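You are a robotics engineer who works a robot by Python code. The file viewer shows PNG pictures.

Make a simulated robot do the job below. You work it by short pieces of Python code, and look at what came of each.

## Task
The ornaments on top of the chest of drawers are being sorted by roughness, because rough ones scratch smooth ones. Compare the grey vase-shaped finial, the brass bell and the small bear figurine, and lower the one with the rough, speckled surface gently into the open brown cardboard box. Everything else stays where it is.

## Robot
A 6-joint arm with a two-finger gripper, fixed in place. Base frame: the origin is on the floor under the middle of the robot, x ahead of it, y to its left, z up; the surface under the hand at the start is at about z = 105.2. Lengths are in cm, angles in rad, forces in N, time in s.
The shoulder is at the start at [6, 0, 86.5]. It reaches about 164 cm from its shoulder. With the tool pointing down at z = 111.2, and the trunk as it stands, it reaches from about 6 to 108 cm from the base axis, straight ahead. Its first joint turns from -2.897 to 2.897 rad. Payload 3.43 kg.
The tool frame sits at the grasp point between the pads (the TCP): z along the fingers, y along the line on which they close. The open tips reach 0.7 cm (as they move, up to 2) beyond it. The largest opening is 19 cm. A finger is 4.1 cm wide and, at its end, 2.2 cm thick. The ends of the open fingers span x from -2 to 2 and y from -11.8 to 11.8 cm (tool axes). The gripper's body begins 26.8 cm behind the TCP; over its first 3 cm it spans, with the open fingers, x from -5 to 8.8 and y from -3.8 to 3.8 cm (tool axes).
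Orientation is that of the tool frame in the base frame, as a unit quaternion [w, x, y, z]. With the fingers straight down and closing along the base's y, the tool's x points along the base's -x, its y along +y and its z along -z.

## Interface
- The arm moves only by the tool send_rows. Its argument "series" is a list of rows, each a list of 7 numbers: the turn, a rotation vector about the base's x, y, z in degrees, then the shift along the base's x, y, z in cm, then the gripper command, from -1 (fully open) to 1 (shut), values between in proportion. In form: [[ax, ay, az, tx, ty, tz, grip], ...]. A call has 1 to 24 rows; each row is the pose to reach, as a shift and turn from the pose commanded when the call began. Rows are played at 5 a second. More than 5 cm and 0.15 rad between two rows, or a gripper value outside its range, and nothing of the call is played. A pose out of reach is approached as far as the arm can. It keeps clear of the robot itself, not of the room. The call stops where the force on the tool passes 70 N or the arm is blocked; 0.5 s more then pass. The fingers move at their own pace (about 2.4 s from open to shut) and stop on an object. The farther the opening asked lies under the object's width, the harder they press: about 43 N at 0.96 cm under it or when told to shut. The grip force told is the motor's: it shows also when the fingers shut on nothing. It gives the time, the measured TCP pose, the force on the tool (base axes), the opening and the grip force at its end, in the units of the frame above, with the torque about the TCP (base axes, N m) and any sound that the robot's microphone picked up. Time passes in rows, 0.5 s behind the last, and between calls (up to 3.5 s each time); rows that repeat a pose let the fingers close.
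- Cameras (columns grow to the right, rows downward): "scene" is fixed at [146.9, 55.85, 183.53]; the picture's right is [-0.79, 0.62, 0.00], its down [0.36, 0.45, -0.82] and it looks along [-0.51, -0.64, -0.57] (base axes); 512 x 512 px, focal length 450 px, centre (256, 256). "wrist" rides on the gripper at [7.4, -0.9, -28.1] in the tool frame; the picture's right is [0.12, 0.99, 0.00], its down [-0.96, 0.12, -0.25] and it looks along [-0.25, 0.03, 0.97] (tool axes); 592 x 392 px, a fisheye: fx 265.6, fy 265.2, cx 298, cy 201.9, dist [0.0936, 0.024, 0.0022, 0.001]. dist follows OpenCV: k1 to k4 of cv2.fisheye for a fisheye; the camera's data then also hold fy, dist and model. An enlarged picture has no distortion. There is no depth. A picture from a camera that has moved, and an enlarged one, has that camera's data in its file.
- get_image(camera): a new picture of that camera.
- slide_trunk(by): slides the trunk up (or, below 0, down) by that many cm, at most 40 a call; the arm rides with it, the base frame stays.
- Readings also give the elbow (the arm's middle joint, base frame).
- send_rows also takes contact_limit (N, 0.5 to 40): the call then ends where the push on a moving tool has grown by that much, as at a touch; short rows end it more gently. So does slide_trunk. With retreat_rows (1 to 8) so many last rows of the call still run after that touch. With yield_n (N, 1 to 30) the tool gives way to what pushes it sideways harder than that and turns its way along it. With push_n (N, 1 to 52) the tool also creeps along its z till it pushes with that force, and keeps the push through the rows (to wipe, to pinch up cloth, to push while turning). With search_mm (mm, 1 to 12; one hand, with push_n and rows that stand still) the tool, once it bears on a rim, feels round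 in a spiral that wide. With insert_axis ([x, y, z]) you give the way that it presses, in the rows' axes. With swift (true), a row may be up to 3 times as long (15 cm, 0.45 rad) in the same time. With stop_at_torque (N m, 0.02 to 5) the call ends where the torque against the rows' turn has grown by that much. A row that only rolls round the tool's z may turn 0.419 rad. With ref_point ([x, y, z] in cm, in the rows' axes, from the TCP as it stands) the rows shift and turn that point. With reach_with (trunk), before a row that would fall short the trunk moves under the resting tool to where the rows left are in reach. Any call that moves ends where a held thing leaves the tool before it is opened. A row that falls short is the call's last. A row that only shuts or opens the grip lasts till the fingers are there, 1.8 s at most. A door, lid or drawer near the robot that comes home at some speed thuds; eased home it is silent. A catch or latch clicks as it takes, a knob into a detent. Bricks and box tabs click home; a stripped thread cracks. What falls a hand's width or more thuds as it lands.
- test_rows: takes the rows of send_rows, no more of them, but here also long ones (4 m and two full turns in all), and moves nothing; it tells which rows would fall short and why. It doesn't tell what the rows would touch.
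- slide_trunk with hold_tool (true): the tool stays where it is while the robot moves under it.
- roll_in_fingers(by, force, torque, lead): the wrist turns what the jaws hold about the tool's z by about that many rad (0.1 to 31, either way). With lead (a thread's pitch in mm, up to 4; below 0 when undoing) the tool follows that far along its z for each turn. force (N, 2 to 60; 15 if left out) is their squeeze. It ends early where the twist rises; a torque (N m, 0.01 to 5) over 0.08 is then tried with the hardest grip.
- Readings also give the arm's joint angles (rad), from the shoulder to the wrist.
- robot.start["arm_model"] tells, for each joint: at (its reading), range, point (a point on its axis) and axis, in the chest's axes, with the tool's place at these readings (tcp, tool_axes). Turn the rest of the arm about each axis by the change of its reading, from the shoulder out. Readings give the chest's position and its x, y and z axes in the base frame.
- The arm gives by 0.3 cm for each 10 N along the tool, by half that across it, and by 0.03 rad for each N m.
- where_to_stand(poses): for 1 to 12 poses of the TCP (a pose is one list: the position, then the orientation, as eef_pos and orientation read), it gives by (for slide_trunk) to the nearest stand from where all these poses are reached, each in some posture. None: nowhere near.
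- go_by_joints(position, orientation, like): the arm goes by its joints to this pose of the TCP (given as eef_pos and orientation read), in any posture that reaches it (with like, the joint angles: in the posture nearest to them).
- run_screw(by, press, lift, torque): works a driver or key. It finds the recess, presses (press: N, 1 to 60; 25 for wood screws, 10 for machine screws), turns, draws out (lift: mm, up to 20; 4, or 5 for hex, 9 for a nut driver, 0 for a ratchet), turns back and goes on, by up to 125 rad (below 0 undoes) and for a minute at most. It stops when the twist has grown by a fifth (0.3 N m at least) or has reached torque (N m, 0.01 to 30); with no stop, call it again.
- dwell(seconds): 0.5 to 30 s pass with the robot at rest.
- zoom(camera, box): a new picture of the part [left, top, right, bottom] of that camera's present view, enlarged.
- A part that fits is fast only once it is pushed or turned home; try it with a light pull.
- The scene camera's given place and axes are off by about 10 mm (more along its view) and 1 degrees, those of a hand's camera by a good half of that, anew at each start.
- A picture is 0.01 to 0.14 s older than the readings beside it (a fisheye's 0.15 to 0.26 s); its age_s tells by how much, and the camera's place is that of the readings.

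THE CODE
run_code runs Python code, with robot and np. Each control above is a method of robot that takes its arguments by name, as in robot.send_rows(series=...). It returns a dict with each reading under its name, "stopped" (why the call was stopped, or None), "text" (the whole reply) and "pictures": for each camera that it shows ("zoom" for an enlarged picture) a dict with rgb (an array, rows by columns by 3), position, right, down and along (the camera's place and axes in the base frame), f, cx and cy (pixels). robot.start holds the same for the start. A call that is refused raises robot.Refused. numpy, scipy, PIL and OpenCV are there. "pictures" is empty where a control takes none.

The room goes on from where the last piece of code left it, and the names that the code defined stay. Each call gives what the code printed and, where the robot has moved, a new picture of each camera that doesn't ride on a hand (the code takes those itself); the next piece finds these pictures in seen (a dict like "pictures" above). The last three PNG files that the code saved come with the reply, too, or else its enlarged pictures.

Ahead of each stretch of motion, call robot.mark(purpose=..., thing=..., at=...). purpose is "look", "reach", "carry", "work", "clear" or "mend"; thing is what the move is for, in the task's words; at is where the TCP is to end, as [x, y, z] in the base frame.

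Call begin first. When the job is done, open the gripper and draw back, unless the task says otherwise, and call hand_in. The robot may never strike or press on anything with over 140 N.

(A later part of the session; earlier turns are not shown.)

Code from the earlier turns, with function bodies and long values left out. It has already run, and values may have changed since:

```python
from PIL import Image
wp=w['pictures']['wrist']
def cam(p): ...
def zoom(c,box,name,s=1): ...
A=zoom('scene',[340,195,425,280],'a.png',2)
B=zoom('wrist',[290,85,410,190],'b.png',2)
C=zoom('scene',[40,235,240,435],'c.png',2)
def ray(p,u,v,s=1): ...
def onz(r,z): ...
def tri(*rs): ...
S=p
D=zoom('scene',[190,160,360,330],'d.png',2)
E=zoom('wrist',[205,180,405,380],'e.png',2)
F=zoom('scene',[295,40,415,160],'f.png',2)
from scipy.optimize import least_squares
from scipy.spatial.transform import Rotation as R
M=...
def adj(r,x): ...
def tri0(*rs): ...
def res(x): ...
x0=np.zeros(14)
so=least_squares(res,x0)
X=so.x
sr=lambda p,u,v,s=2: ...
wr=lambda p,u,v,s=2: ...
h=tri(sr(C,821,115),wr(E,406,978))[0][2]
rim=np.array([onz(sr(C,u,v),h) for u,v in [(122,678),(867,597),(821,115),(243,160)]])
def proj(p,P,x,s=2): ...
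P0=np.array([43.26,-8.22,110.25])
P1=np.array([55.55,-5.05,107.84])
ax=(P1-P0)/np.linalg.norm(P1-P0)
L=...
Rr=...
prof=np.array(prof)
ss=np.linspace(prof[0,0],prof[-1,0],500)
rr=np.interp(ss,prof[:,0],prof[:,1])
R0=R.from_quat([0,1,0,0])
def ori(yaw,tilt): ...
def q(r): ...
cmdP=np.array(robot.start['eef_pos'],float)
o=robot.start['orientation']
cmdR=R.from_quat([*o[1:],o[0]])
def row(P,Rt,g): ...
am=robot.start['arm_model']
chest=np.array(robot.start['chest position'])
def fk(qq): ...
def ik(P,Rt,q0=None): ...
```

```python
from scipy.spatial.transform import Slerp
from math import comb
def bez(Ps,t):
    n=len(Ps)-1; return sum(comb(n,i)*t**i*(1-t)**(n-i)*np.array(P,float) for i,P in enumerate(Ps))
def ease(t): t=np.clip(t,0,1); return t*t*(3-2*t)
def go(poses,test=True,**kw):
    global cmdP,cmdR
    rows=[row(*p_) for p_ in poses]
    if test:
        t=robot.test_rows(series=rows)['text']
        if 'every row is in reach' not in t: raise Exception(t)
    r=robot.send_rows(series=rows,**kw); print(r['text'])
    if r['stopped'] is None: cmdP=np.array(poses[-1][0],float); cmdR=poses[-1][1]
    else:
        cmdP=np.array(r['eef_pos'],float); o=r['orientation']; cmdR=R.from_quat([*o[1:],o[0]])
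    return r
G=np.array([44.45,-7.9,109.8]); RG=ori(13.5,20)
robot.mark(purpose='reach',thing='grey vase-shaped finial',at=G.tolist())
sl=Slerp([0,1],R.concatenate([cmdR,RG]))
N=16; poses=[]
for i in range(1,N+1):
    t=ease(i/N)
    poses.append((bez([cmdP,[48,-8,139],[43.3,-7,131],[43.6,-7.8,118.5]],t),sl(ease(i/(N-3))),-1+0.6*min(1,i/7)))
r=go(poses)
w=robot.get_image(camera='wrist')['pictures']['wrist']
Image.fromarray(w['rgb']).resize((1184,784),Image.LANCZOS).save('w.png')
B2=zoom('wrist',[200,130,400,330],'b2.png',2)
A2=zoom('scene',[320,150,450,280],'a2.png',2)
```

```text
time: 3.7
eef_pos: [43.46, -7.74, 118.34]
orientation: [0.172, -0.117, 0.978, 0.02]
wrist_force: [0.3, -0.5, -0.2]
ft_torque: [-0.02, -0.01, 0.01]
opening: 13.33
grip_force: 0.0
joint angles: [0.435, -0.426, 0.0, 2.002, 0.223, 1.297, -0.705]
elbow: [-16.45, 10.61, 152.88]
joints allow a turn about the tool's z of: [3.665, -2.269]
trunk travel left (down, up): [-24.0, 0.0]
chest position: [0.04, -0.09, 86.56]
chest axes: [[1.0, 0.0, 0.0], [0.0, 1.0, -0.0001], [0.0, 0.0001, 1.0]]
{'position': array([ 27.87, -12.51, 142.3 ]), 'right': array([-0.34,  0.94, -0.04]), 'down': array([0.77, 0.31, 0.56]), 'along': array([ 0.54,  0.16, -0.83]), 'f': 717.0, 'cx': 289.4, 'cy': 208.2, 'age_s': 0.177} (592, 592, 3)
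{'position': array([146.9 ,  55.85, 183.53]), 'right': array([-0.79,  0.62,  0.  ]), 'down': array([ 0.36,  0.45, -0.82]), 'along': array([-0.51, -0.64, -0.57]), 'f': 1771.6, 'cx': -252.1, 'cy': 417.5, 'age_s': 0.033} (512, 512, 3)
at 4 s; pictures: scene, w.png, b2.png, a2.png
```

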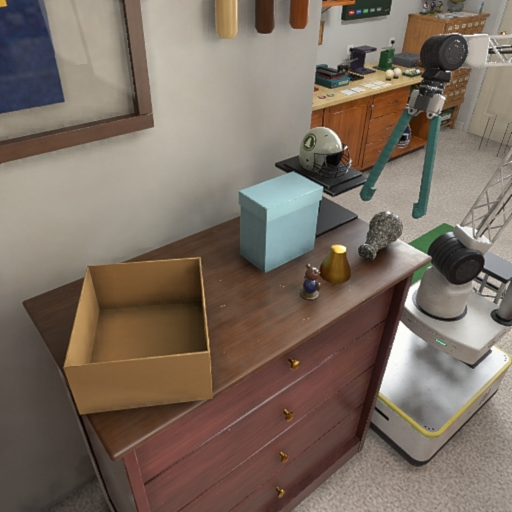

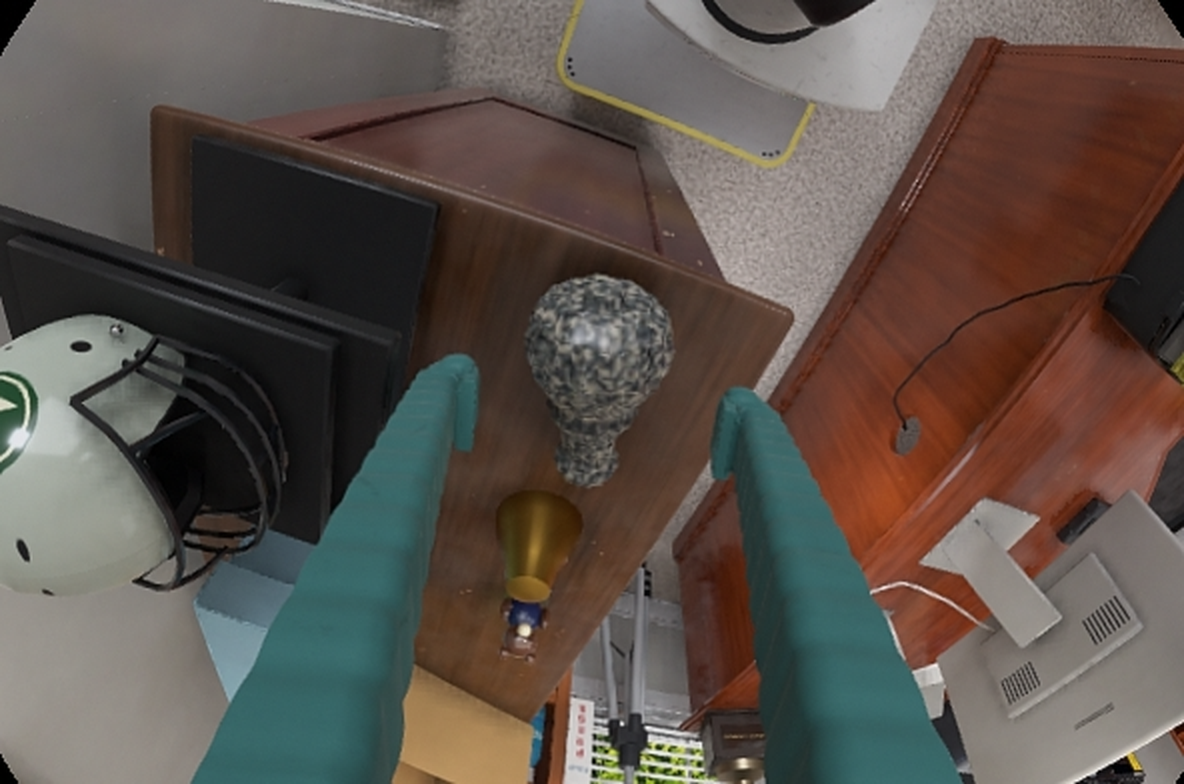

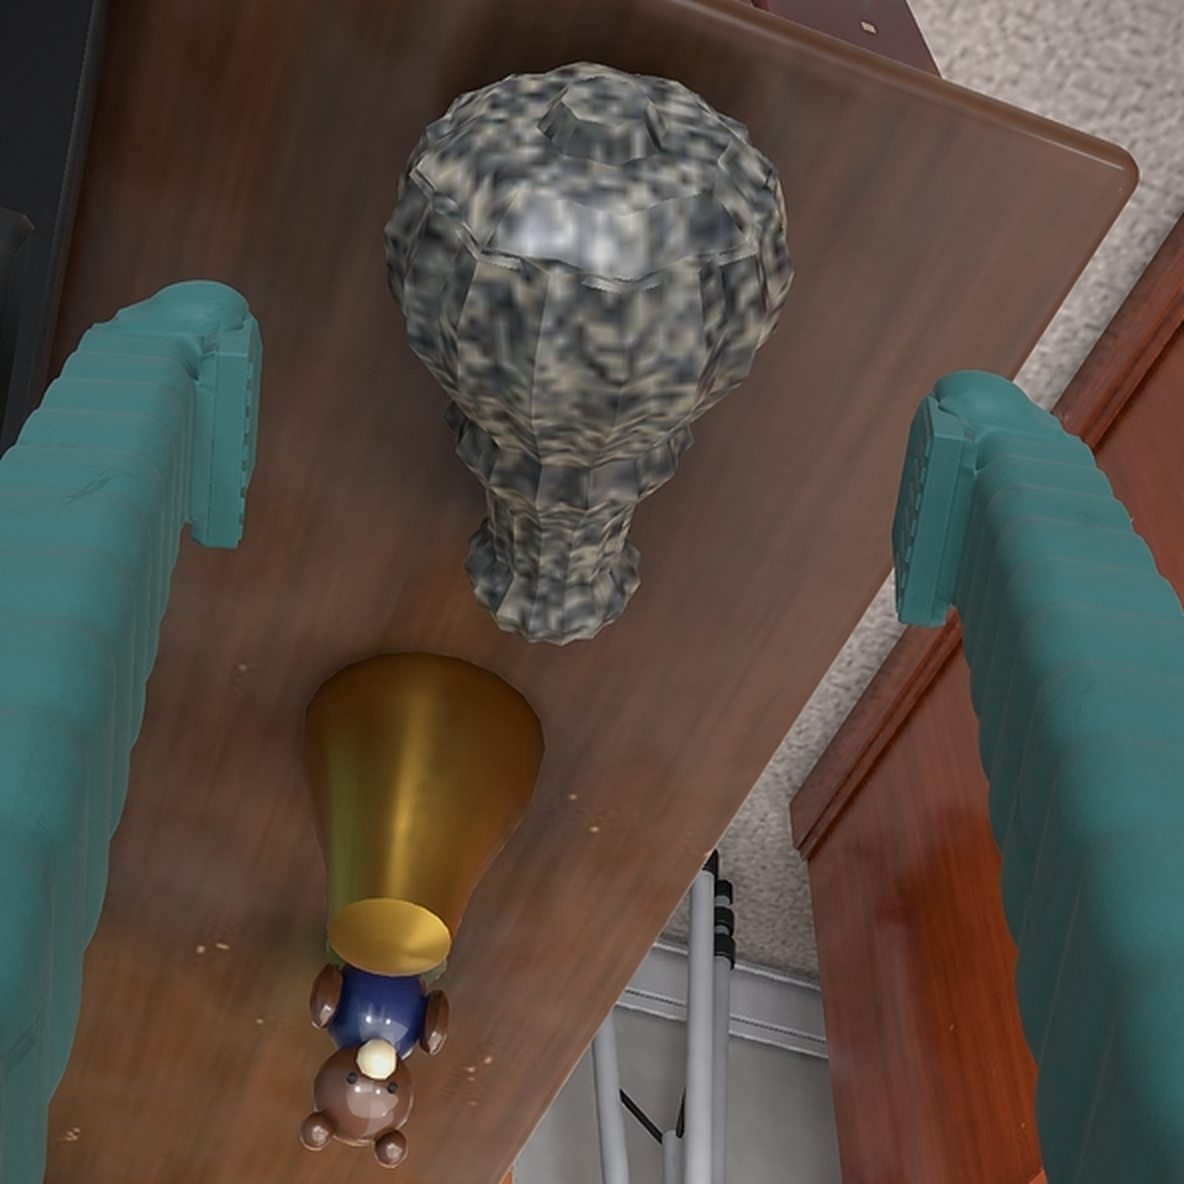

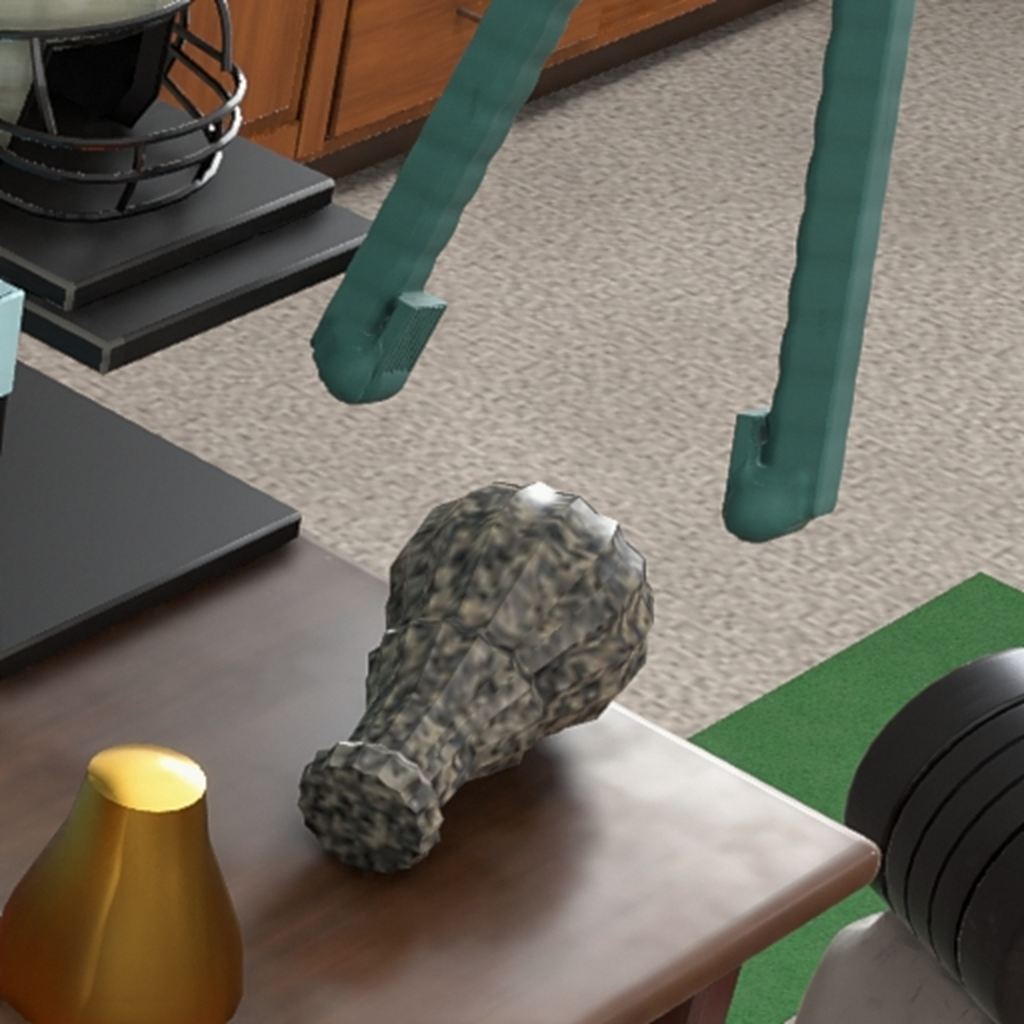

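```python
Rs=R.from_quat([0,1,-0.001,0.001])
def wx(Rt):
    d=Rt*Rs.inv(); return np.r_[d.apply(X[6:9]),d.apply(X[9:12])]
x2=wx(RG)
print(proj(B2,P0,x2),proj(B2,P1,x2),proj(B2,[67.23,-6.11,113.63],x2),proj(B2,r['eef_pos'],x2))
print(tri(adj(ray(B2,590,258,2),x2),wr(B,549,430),sr(A,556,385)))
print(tri(adj(ray(B2,553,575,2),x2),wr(B,570,950),sr(A,322,695)))
Pn=np.array(r['eef_pos'])
for s_ in (-1,1): print(proj(A2,Pn+RG.apply([0,s_*6.67,0]),X[:6]),proj(B2,Pn+RG.apply([0,s_*6.67,0]),x2))
t=tri(adj(ray(B2,237,547,2),x2),sr(A2,416,308));print(t,RG.inv().apply(t[0]-Pn))
t=tri(adj(ray(B2,250,350,2),x2),sr(A2,445,303));print(t,RG.inv().apply(t[0]-Pn))
```

```text
[584.65 229.47] [546.47 560.77] [383.12 929.12] [588.03 425.14]
(array([ 43.53,  -8.06, 110.58]), [0.29, 0.33, 0.16])
(array([ 55.67,  -4.92, 108.04]), [0.23, 0.23, 0.08])
[406.8  372.67] [258.27 385.65]
[744.96 487.51] [913.33 464.09]
(array([ 46.21, -13.55, 121.77]), [0.01, 0.01]) [-2.41 -6.29 -2.77]
(array([ 42.87, -14.49, 120.46]), [0.11, 0.11]) [ 1.29 -6.43 -2.73]
at 4 s; pictures: none, as the robot has not moved
```

```python
G=np.array([44.85,-7.8,109.85])
robot.mark(purpose='reach',thing='grey vase-shaped finial',at=G.tolist())
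Ps=cmdP.copy()
poses=[(Ps+(G-Ps)*ease(i/7),RG,-0.4) for i in range(1,8)]+[(G,RG,g) for g in (-0.25,-0.1,0.05,0.2,0.4)]
r=go(poses)
B3=zoom('wrist',[200,110,400,310],'b3.png',2)
A3=zoom('scene',[320,170,440,290],'a3.png',2)
```

```text
time: 7.6
eef_pos: [44.93, -7.73, 109.81]
orientation: [0.172, -0.118, 0.978, 0.021]
wrist_force: [-1.8, 0.8, 0.0]
mean force: [-1.23, 0.89, 0.18]
ft_torque: [-0.01, 0.02, -0.02]
opening: 10.39
grip_force: 43.0
joint angles: [0.417, -0.408, 0.0, 2.157, 0.234, 1.124, -0.73]
elbow: [-15.75, 9.48, 153.2]
joints allow a turn about the tool's z of: [3.665, -2.269]
trunk travel left (down, up): [-24.0, 0.0]
chest position: [0.03, -0.08, 86.56]
chest axes: [[1.0, 0.0, 0.0001], [0.0, 1.0, -0.0001], [-0.0001, 0.0001, 1.0]]
{'position': array([ 29.03, -12.61, 133.86]), 'right': array([-0.34,  0.94, -0.04]), 'down': array([0.77, 0.3 , 0.56]), 'along': array([ 0.54,  0.16, -0.83]), 'f': 729.3, 'cx': 289.5, 'cy': 270.2, 'age_s': 0.174} (592, 592, 3)
{'position': array([146.9 ,  55.85, 183.53]), 'right': array([-0.79,  0.62,  0.  ]), 'down': array([ 0.36,  0.45, -0.82]), 'along': array([-0.51, -0.64, -0.57]), 'f': 1919.2, 'cx': -273.1, 'cy': 366.9, 'age_s': 0.031} (512, 512, 3)
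at 8 s; pictures: scene, b3.png, a3.png
```

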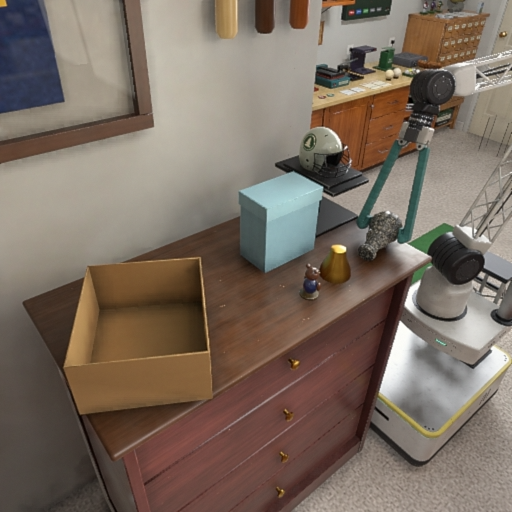

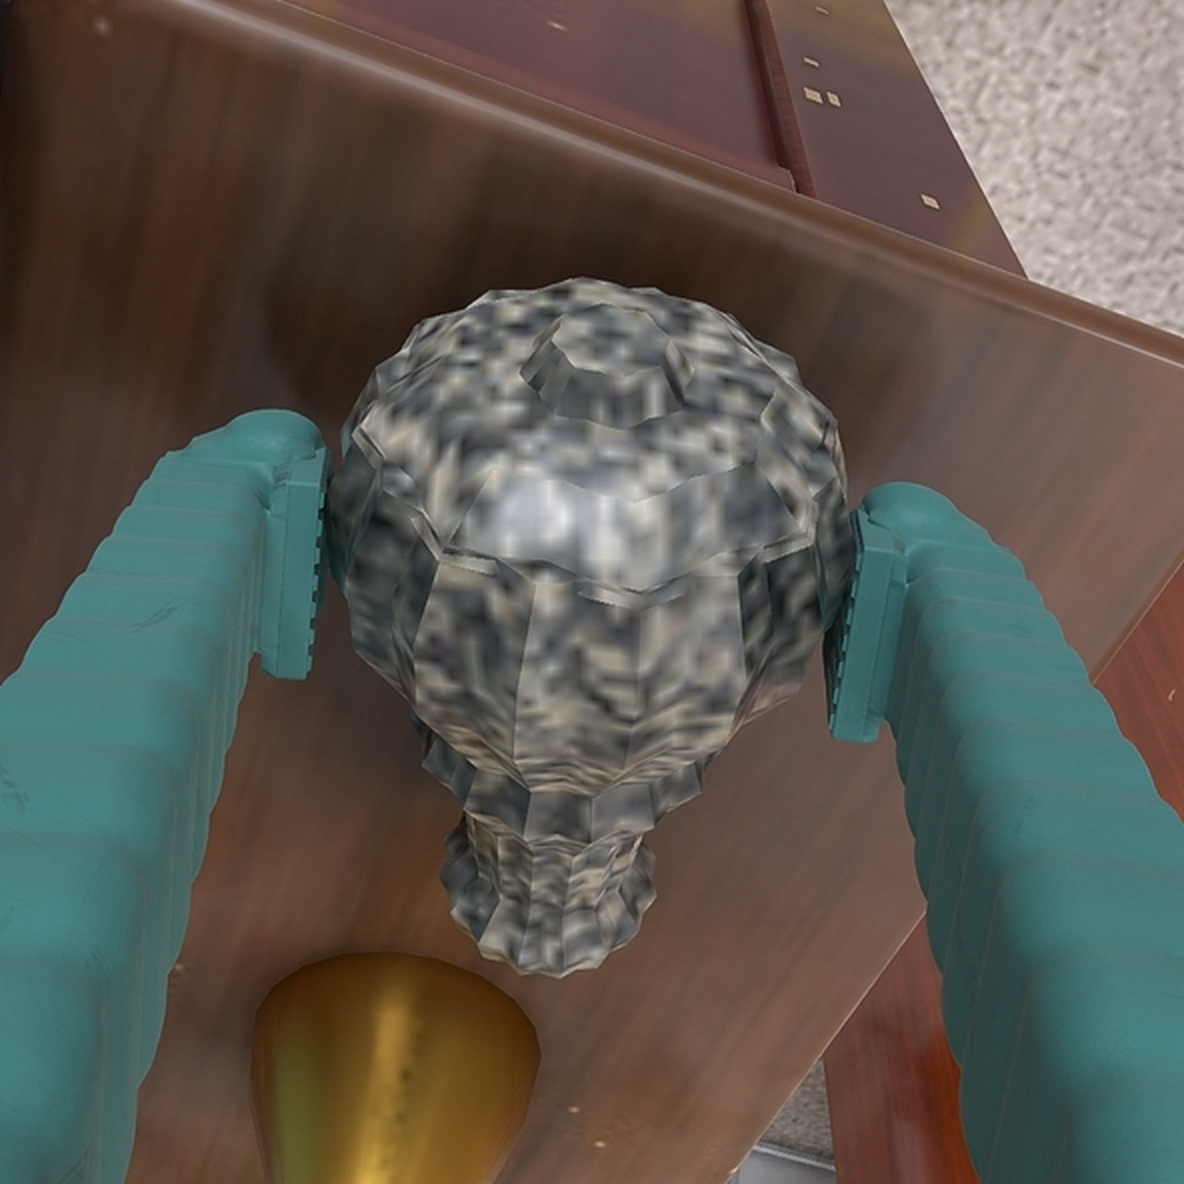

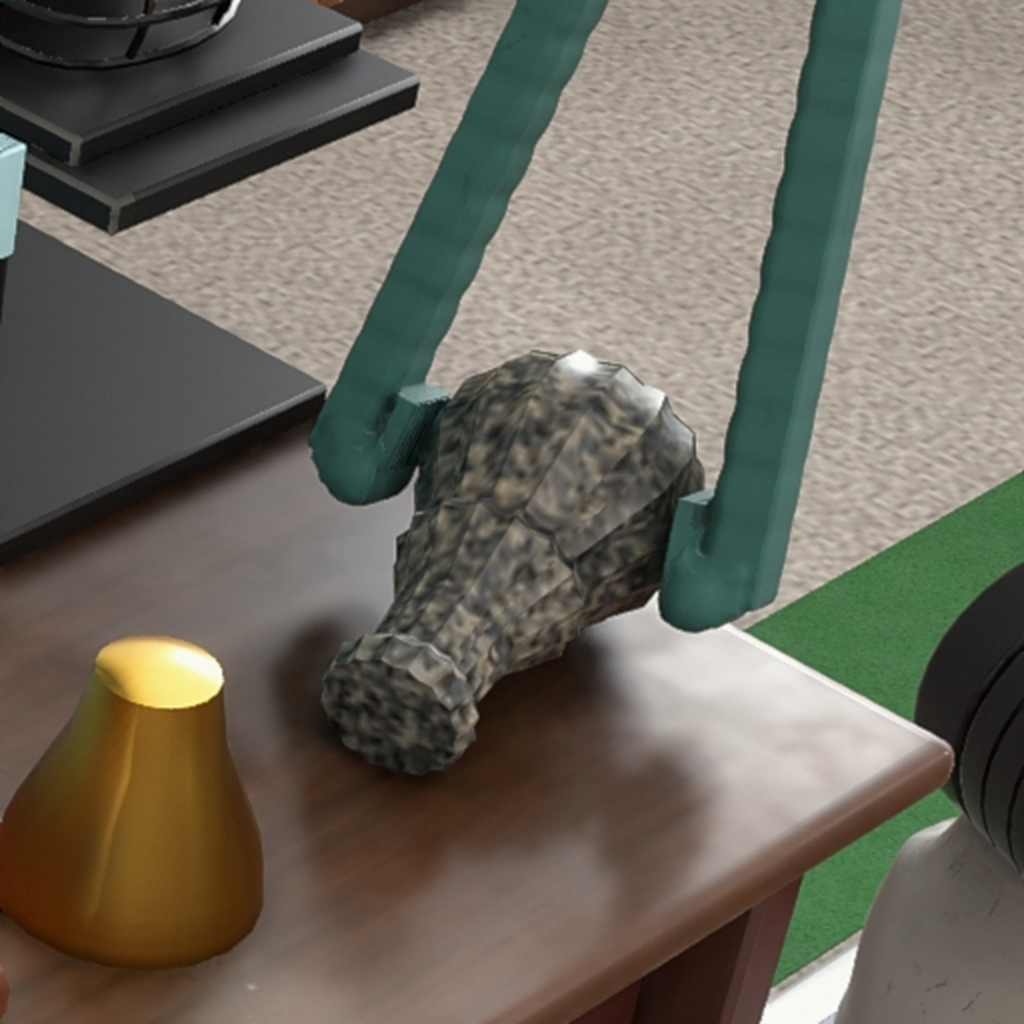

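```python
PL=np.array([118.3,-10.8,110.2])
robot.mark(purpose='carry',thing='grey vase-shaped finial',at=PL.tolist())
Ps=cmdP.copy(); Pe=np.array([46,-6.8,118.5])
r=go([(Ps+(Pe-Ps)*ease(i/7),RG,0.4) for i in range(1,8)])
B4=zoom('wrist',[200,110,400,310],'b4.png',2)
A4=zoom('scene',[320,170,440,290],'a4.png',2)
```

```text
time: 9.3
eef_pos: [46.04, -6.64, 118.58]
orientation: [0.173, -0.115, 0.978, 0.021]
wrist_force: [0.4, -0.2, -6.9]
ft_torque: [-0.01, -0.01, 0.0]
opening: 10.38
grip_force: 42.6
joint angles: [0.368, -0.403, 0.0, 1.986, 0.208, 1.272, -0.637]
elbow: [-15.65, 8.19, 153.41]
joints allow a turn about the tool's z of: [3.665, -2.269]
trunk travel left (down, up): [-24.0, 0.0]
chest position: [0.05, -0.09, 86.56]
chest axes: [[1.0, 0.0, -0.0001], [0.0, 1.0, 0.0], [0.0001, 0.0, 1.0]]
{'position': array([ 30.07, -11.47, 142.42]), 'right': array([-0.34,  0.94, -0.04]), 'down': array([0.77, 0.3 , 0.56]), 'along': array([ 0.54,  0.16, -0.83]), 'f': 729.3, 'cx': 289.5, 'cy': 270.2, 'age_s': 0.169} (592, 592, 3)
{'position': array([146.9 ,  55.85, 183.53]), 'right': array([-0.79,  0.62,  0.  ]), 'down': array([ 0.36,  0.45, -0.82]), 'along': array([-0.51, -0.64, -0.57]), 'f': 1919.2, 'cx': -273.1, 'cy': 366.9, 'age_s': 0.025} (512, 512, 3)
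at 9 s; pictures: scene, b4.png, a4.png
```

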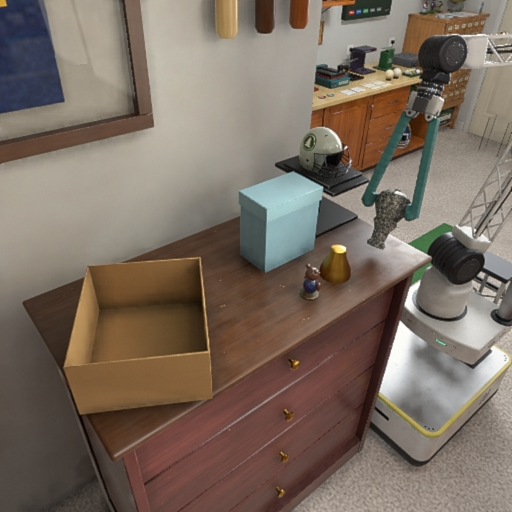

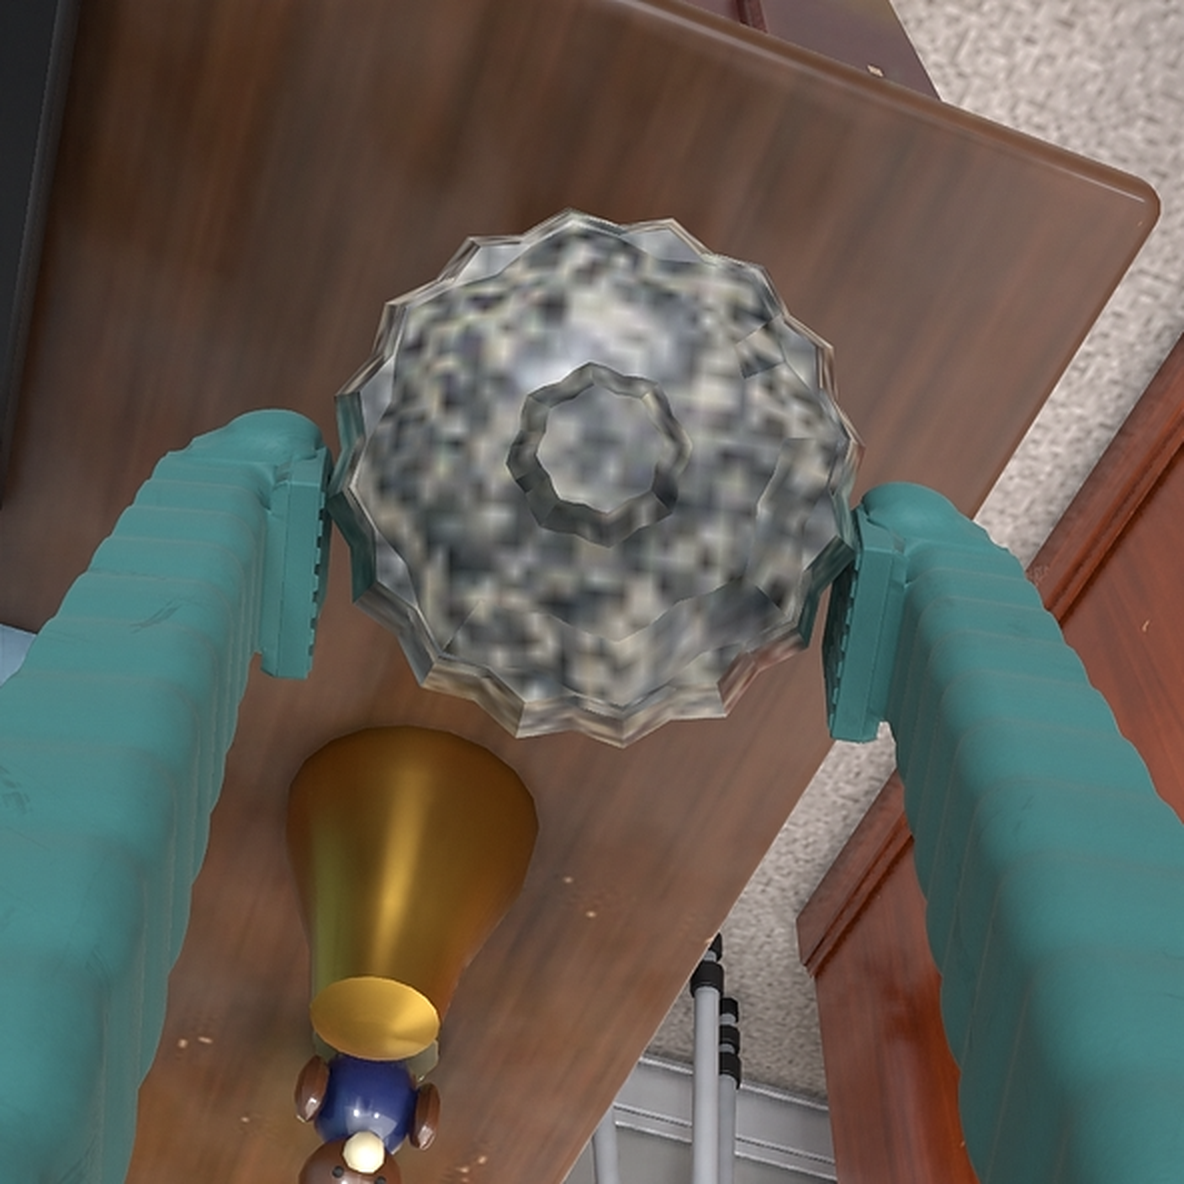

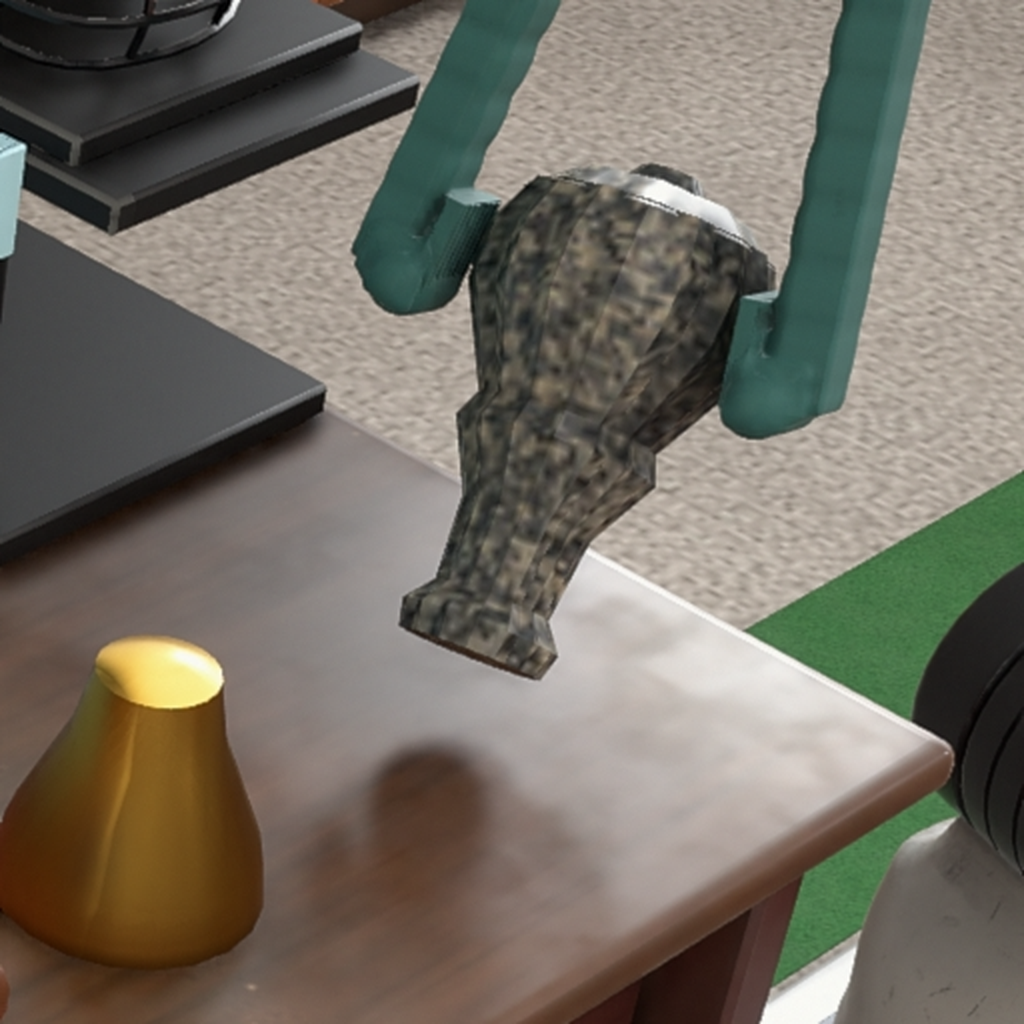

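```python
B5=zoom('wrist',[200,110,400,310],'b5.png',2)
A5=zoom('scene',[320,170,440,290],'a5.png',2)
def meas(Bz,Az,nub,bulbw,bulbs,foots,rr_):
    pass
Pn=np.array(r['eef_pos']);o=r['orientation'];Rn=R.from_quat([*o[1:],o[0]])
nub=tri(adj(ray(B4,605,450,2),x2),sr(A4,668,172));print('nub',nub)
foot=tri(adj(ray(B4,597,500,2),x2),sr(A4,472,652));print('foot',foot)
# fit an axis of known length to both views
def fit(Bz,Az,obs,xw,x0):
    def f(x):
        c=x[:3];a=np.array([np.cos(x[4])*np.cos(x[3]),np.cos(x[4])*np.sin(x[3]),-np.sin(x[4])]);o=[]
        for which,s,u,v in obs:
            o+=list(proj(Bz,c+a*s,xw)-[u,v]) if which=='w' else list(proj(Az,c+a*s,X[:6])-[u,v])
        return o
    s=least_squares(f,x0);return s.x[:3],np.degrees(s.x[3:]),s.fun
c,an,f_=fit(B4,A4,[('w',-4.12,605,450),('w',-0.44,598,477),('s',13.6,472,652),('s',5.99,556,447),('s',-4.12,668,172)],x2,[45,-7,119,.2,.9]);print(c,an,f_,Rn.inv().apply(c-Pn))
c,an,f_=fit(B3,A3,[('w',-4.12,610,340),('w',12.49,548,880),('s',13.6,392,712),('s',5.99,487,592),('s',-0.44,560,485)],x2,[45,-7,110,.2,.2]);print(c,an,f_,Rn.inv().apply(c-[44.93,-7.73,109.81]))
```

```text
{'position': array([ 30.07, -11.47, 142.42]), 'right': array([-0.34,  0.94, -0.04]), 'down': array([0.77, 0.3 , 0.56]), 'along': array([ 0.54,  0.16, -0.83]), 'f': 729.3, 'cx': 289.5, 'cy': 270.2, 'age_s': 0.169} (592, 592, 3)
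{'position': array([146.9 ,  55.85, 183.53]), 'right': array([-0.79,  0.62,  0.  ]), 'down': array([ 0.36,  0.45, -0.82]), 'along': array([-0.51, -0.64, -0.57]), 'f': 1919.2, 'cx': -273.1, 'cy': 366.9, 'age_s': 0.025} (512, 512, 3)
nub (array([ 41.46,  -8.02, 122.21]), [0.13, 0.13])
foot (array([ 51.12,  -5.23, 107.95]), [0.27, 0.27])
[ 43.85  -7.28 119.06] [15.55 51.29] [-2.59 -0.38 -1.52  0.91 -1.85  3.04  1.93  0.92  7.34 -1.11] [ 1.98 -0.11 -1.23]
[ 43.71  -8.15 110.18] [15.28  8.78] [-1.65 -1.59  1.04  2.26 -3.86  4.98 -0.14 -3.92  5.47  0.44] [ 1.07 -0.12 -0.79]
at 9 s; pictures: b5.png, a5.png
```

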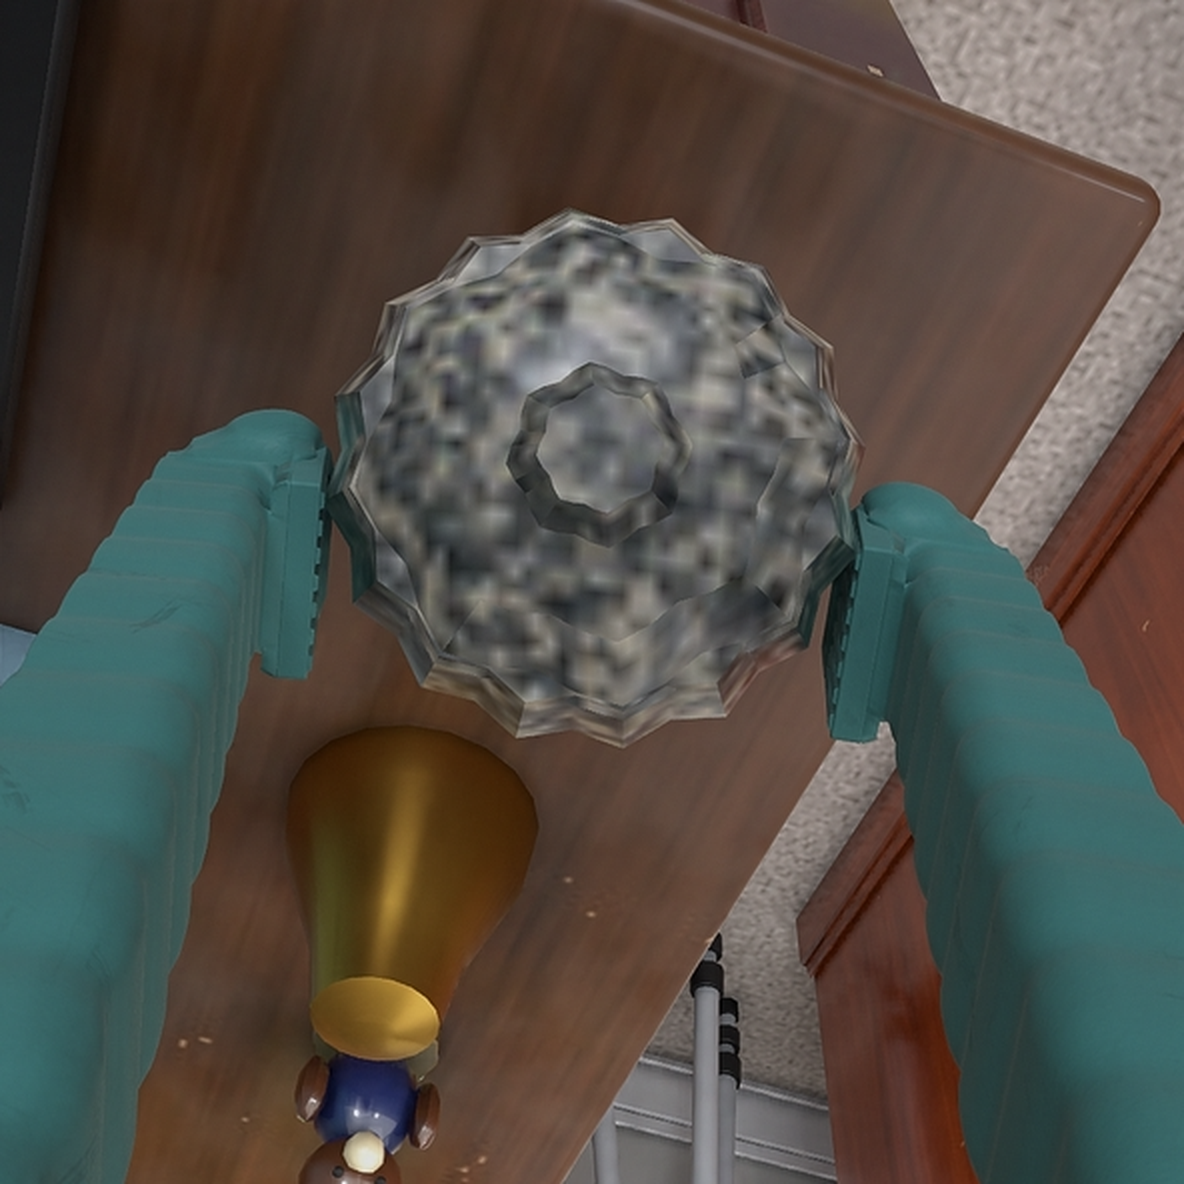

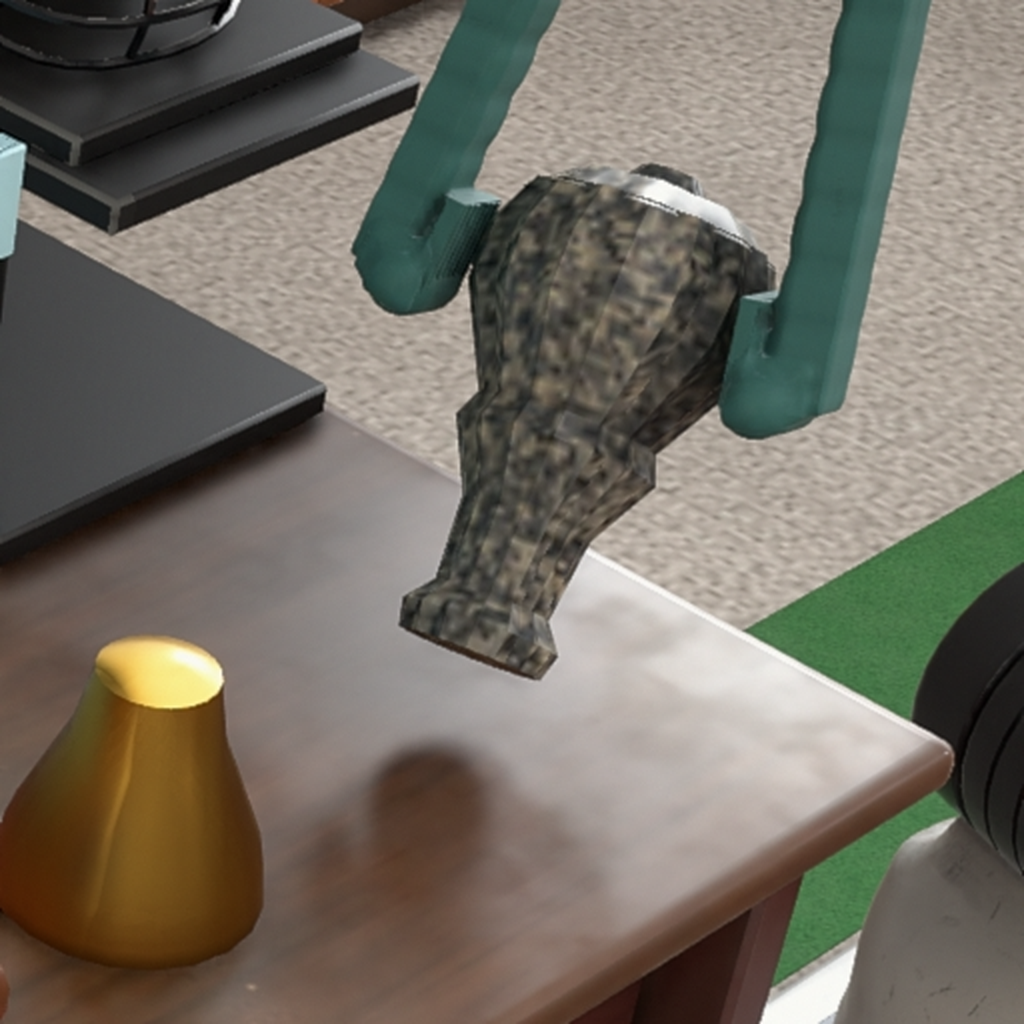

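```python
L1=zoom('wrist',[230,175,285,230],'l1.png',2)
L2=zoom('wrist',[322,185,377,240],'l2.png',2)
L3=zoom('scene',[358,180,424,246],'l3.png',2)
```

```text
{'position': array([ 30.07, -11.47, 142.42]), 'right': array([-0.34,  0.94, -0.04]), 'down': array([0.77, 0.3 , 0.56]), 'along': array([ 0.54,  0.16, -0.83]), 'f': 2208.4, 'cx': 638.2, 'cy': 290.4, 'age_s': 0.169} (592, 592, 3)
{'position': array([ 30.07, -11.47, 142.42]), 'right': array([-0.34,  0.94, -0.04]), 'down': array([0.77, 0.3 , 0.56]), 'along': array([ 0.54,  0.16, -0.83]), 'f': 2208.4, 'cx': -141.3, 'cy': 205.0, 'age_s': 0.169} (592, 592, 3)
{'position': array([146.9 ,  55.85, 183.53]), 'right': array([-0.79,  0.62,  0.  ]), 'down': array([ 0.36,  0.45, -0.82]), 'along': array([-0.51, -0.64, -0.57]), 'f': 3489.4, 'cx': -791.3, 'cy': 589.6, 'age_s': 0.025} (512, 512, 3)
at 9 s; pictures: l1.png, l2.png, l3.png
```

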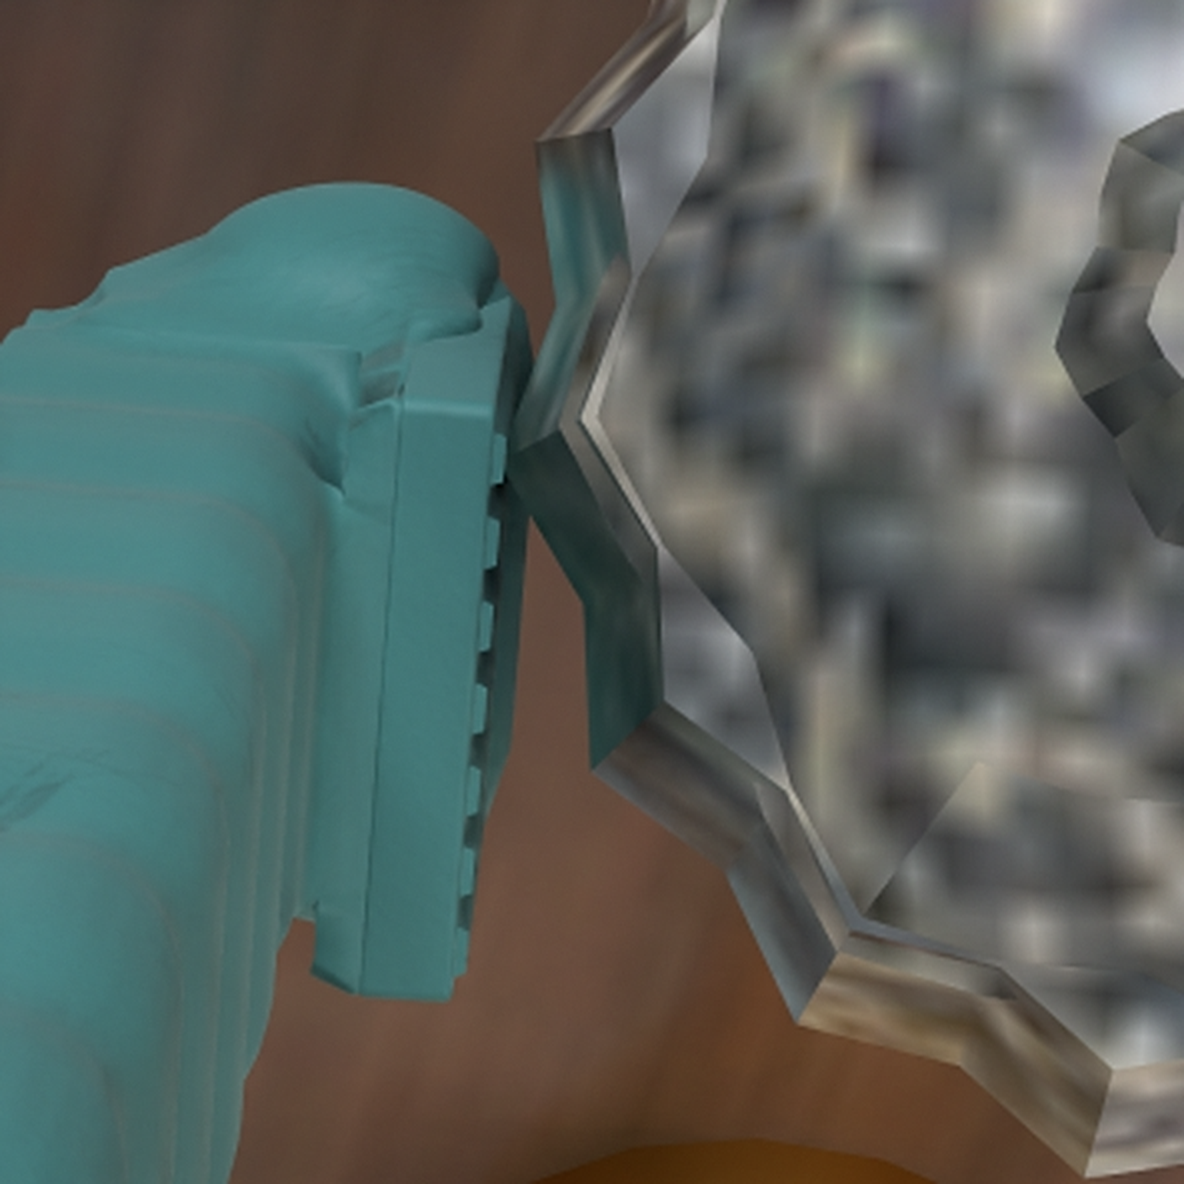

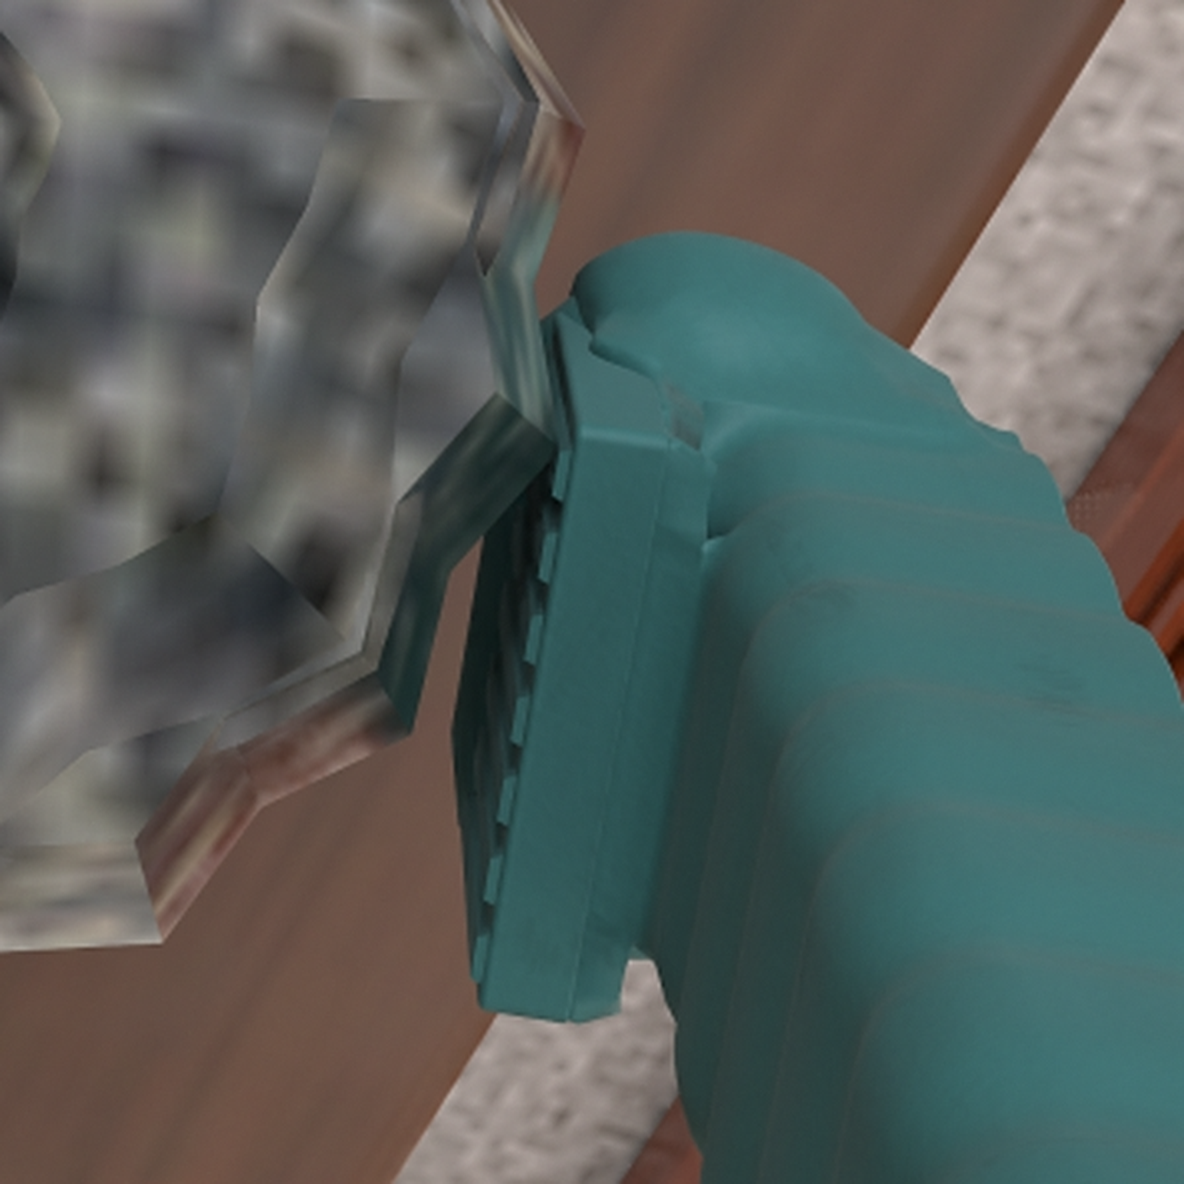

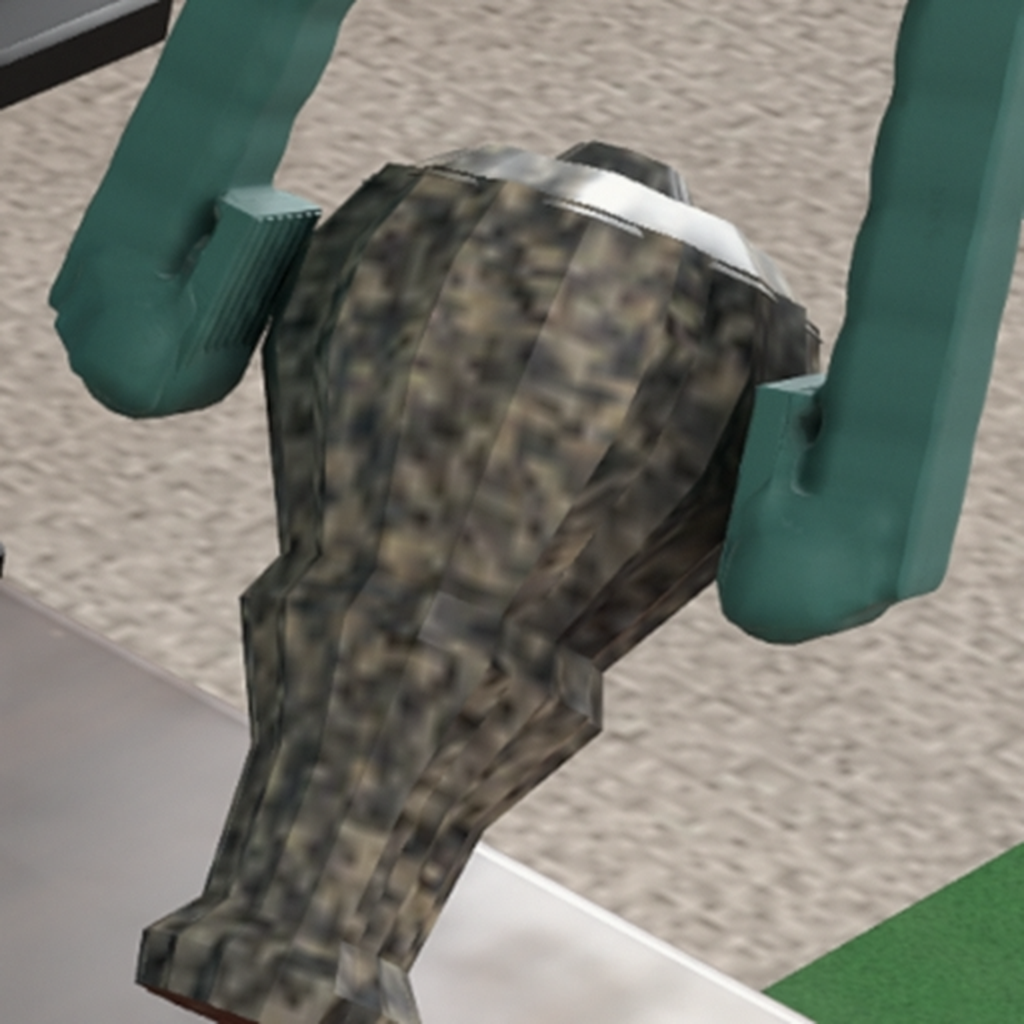

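```python
from scipy.interpolate import PchipInterpolator as PI
hd=np.array([np.cos(np.radians(14)),np.sin(np.radians(14)),0]); up=np.array([0,0,1.])
Ps=cmdP.copy()
path=[(0.7,118.48),(2.3,118.4),(4.2,118.25),(5.8,118.0),(6.5,117.75),(6.4,117.5),(5.7,117.2),(4.6,116.7),(3.4,116.1),(2.2,115.35),(1.1,114.5),(0.1,113.55),(-0.7,112.6),(-1.3,111.7),(-1.7,110.95),(-1.9,110.4),(-2.0,110.1),(-2.03,109.92),(-2.03,109.82)]
poses=[]
for h_,z_ in path:
    P=Ps+hd*h_+np.array([0,-0.6,0])*min(1,(len(poses)+1)/5); P[2]=z_; poses.append((P,RG,0.4))
robot.mark(purpose='mend',thing='grey vase-shaped finial',at=poses[-1][0].tolist())
r=go(poses)
B6=zoom('wrist',[200,110,400,310],'b6.png',2)
A6=zoom('scene',[320,170,440,290],'a6.png',2)
```

```text
time: 13.3
eef_pos: [43.89, -7.95, 110.13]
orientation: [0.171, -0.116, 0.978, 0.018]
wrist_force: [1.4, -1.1, 2.4]
ft_torque: [-0.13, 0.1, -0.01]
opening: 10.31
grip_force: 43.2
joint angles: [0.428, -0.424, 0.0, 2.162, 0.227, 1.134, -0.733]
elbow: [-16.67, 10.4, 153.04]
joints allow a turn about the tool's z of: [3.665, -2.269]
trunk travel left (down, up): [-24.0, 0.0]
chest position: [0.04, -0.08, 86.57]
chest axes: [[1.0, 0.0001, 0.0], [-0.0001, 1.0, -0.0001], [0.0, 0.0001, 1.0]]
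{'position': array([ 28.17, -12.42, 133.98]), 'right': array([-0.34,  0.94, -0.05]), 'down': array([0.77, 0.31, 0.56]), 'along': array([ 0.54,  0.15, -0.83]), 'f': 729.3, 'cx': 289.5, 'cy': 270.2, 'age_s': 0.189} (592, 592, 3)
{'position': array([146.9 ,  55.85, 183.53]), 'right': array([-0.79,  0.62,  0.  ]), 'down': array([ 0.36,  0.45, -0.82]), 'along': array([-0.51, -0.64, -0.57]), 'f': 1919.2, 'cx': -273.1, 'cy': 366.9, 'age_s': 0.046} (512, 512, 3)
at 13 s; pictures: scene, b6.png, a6.png
```

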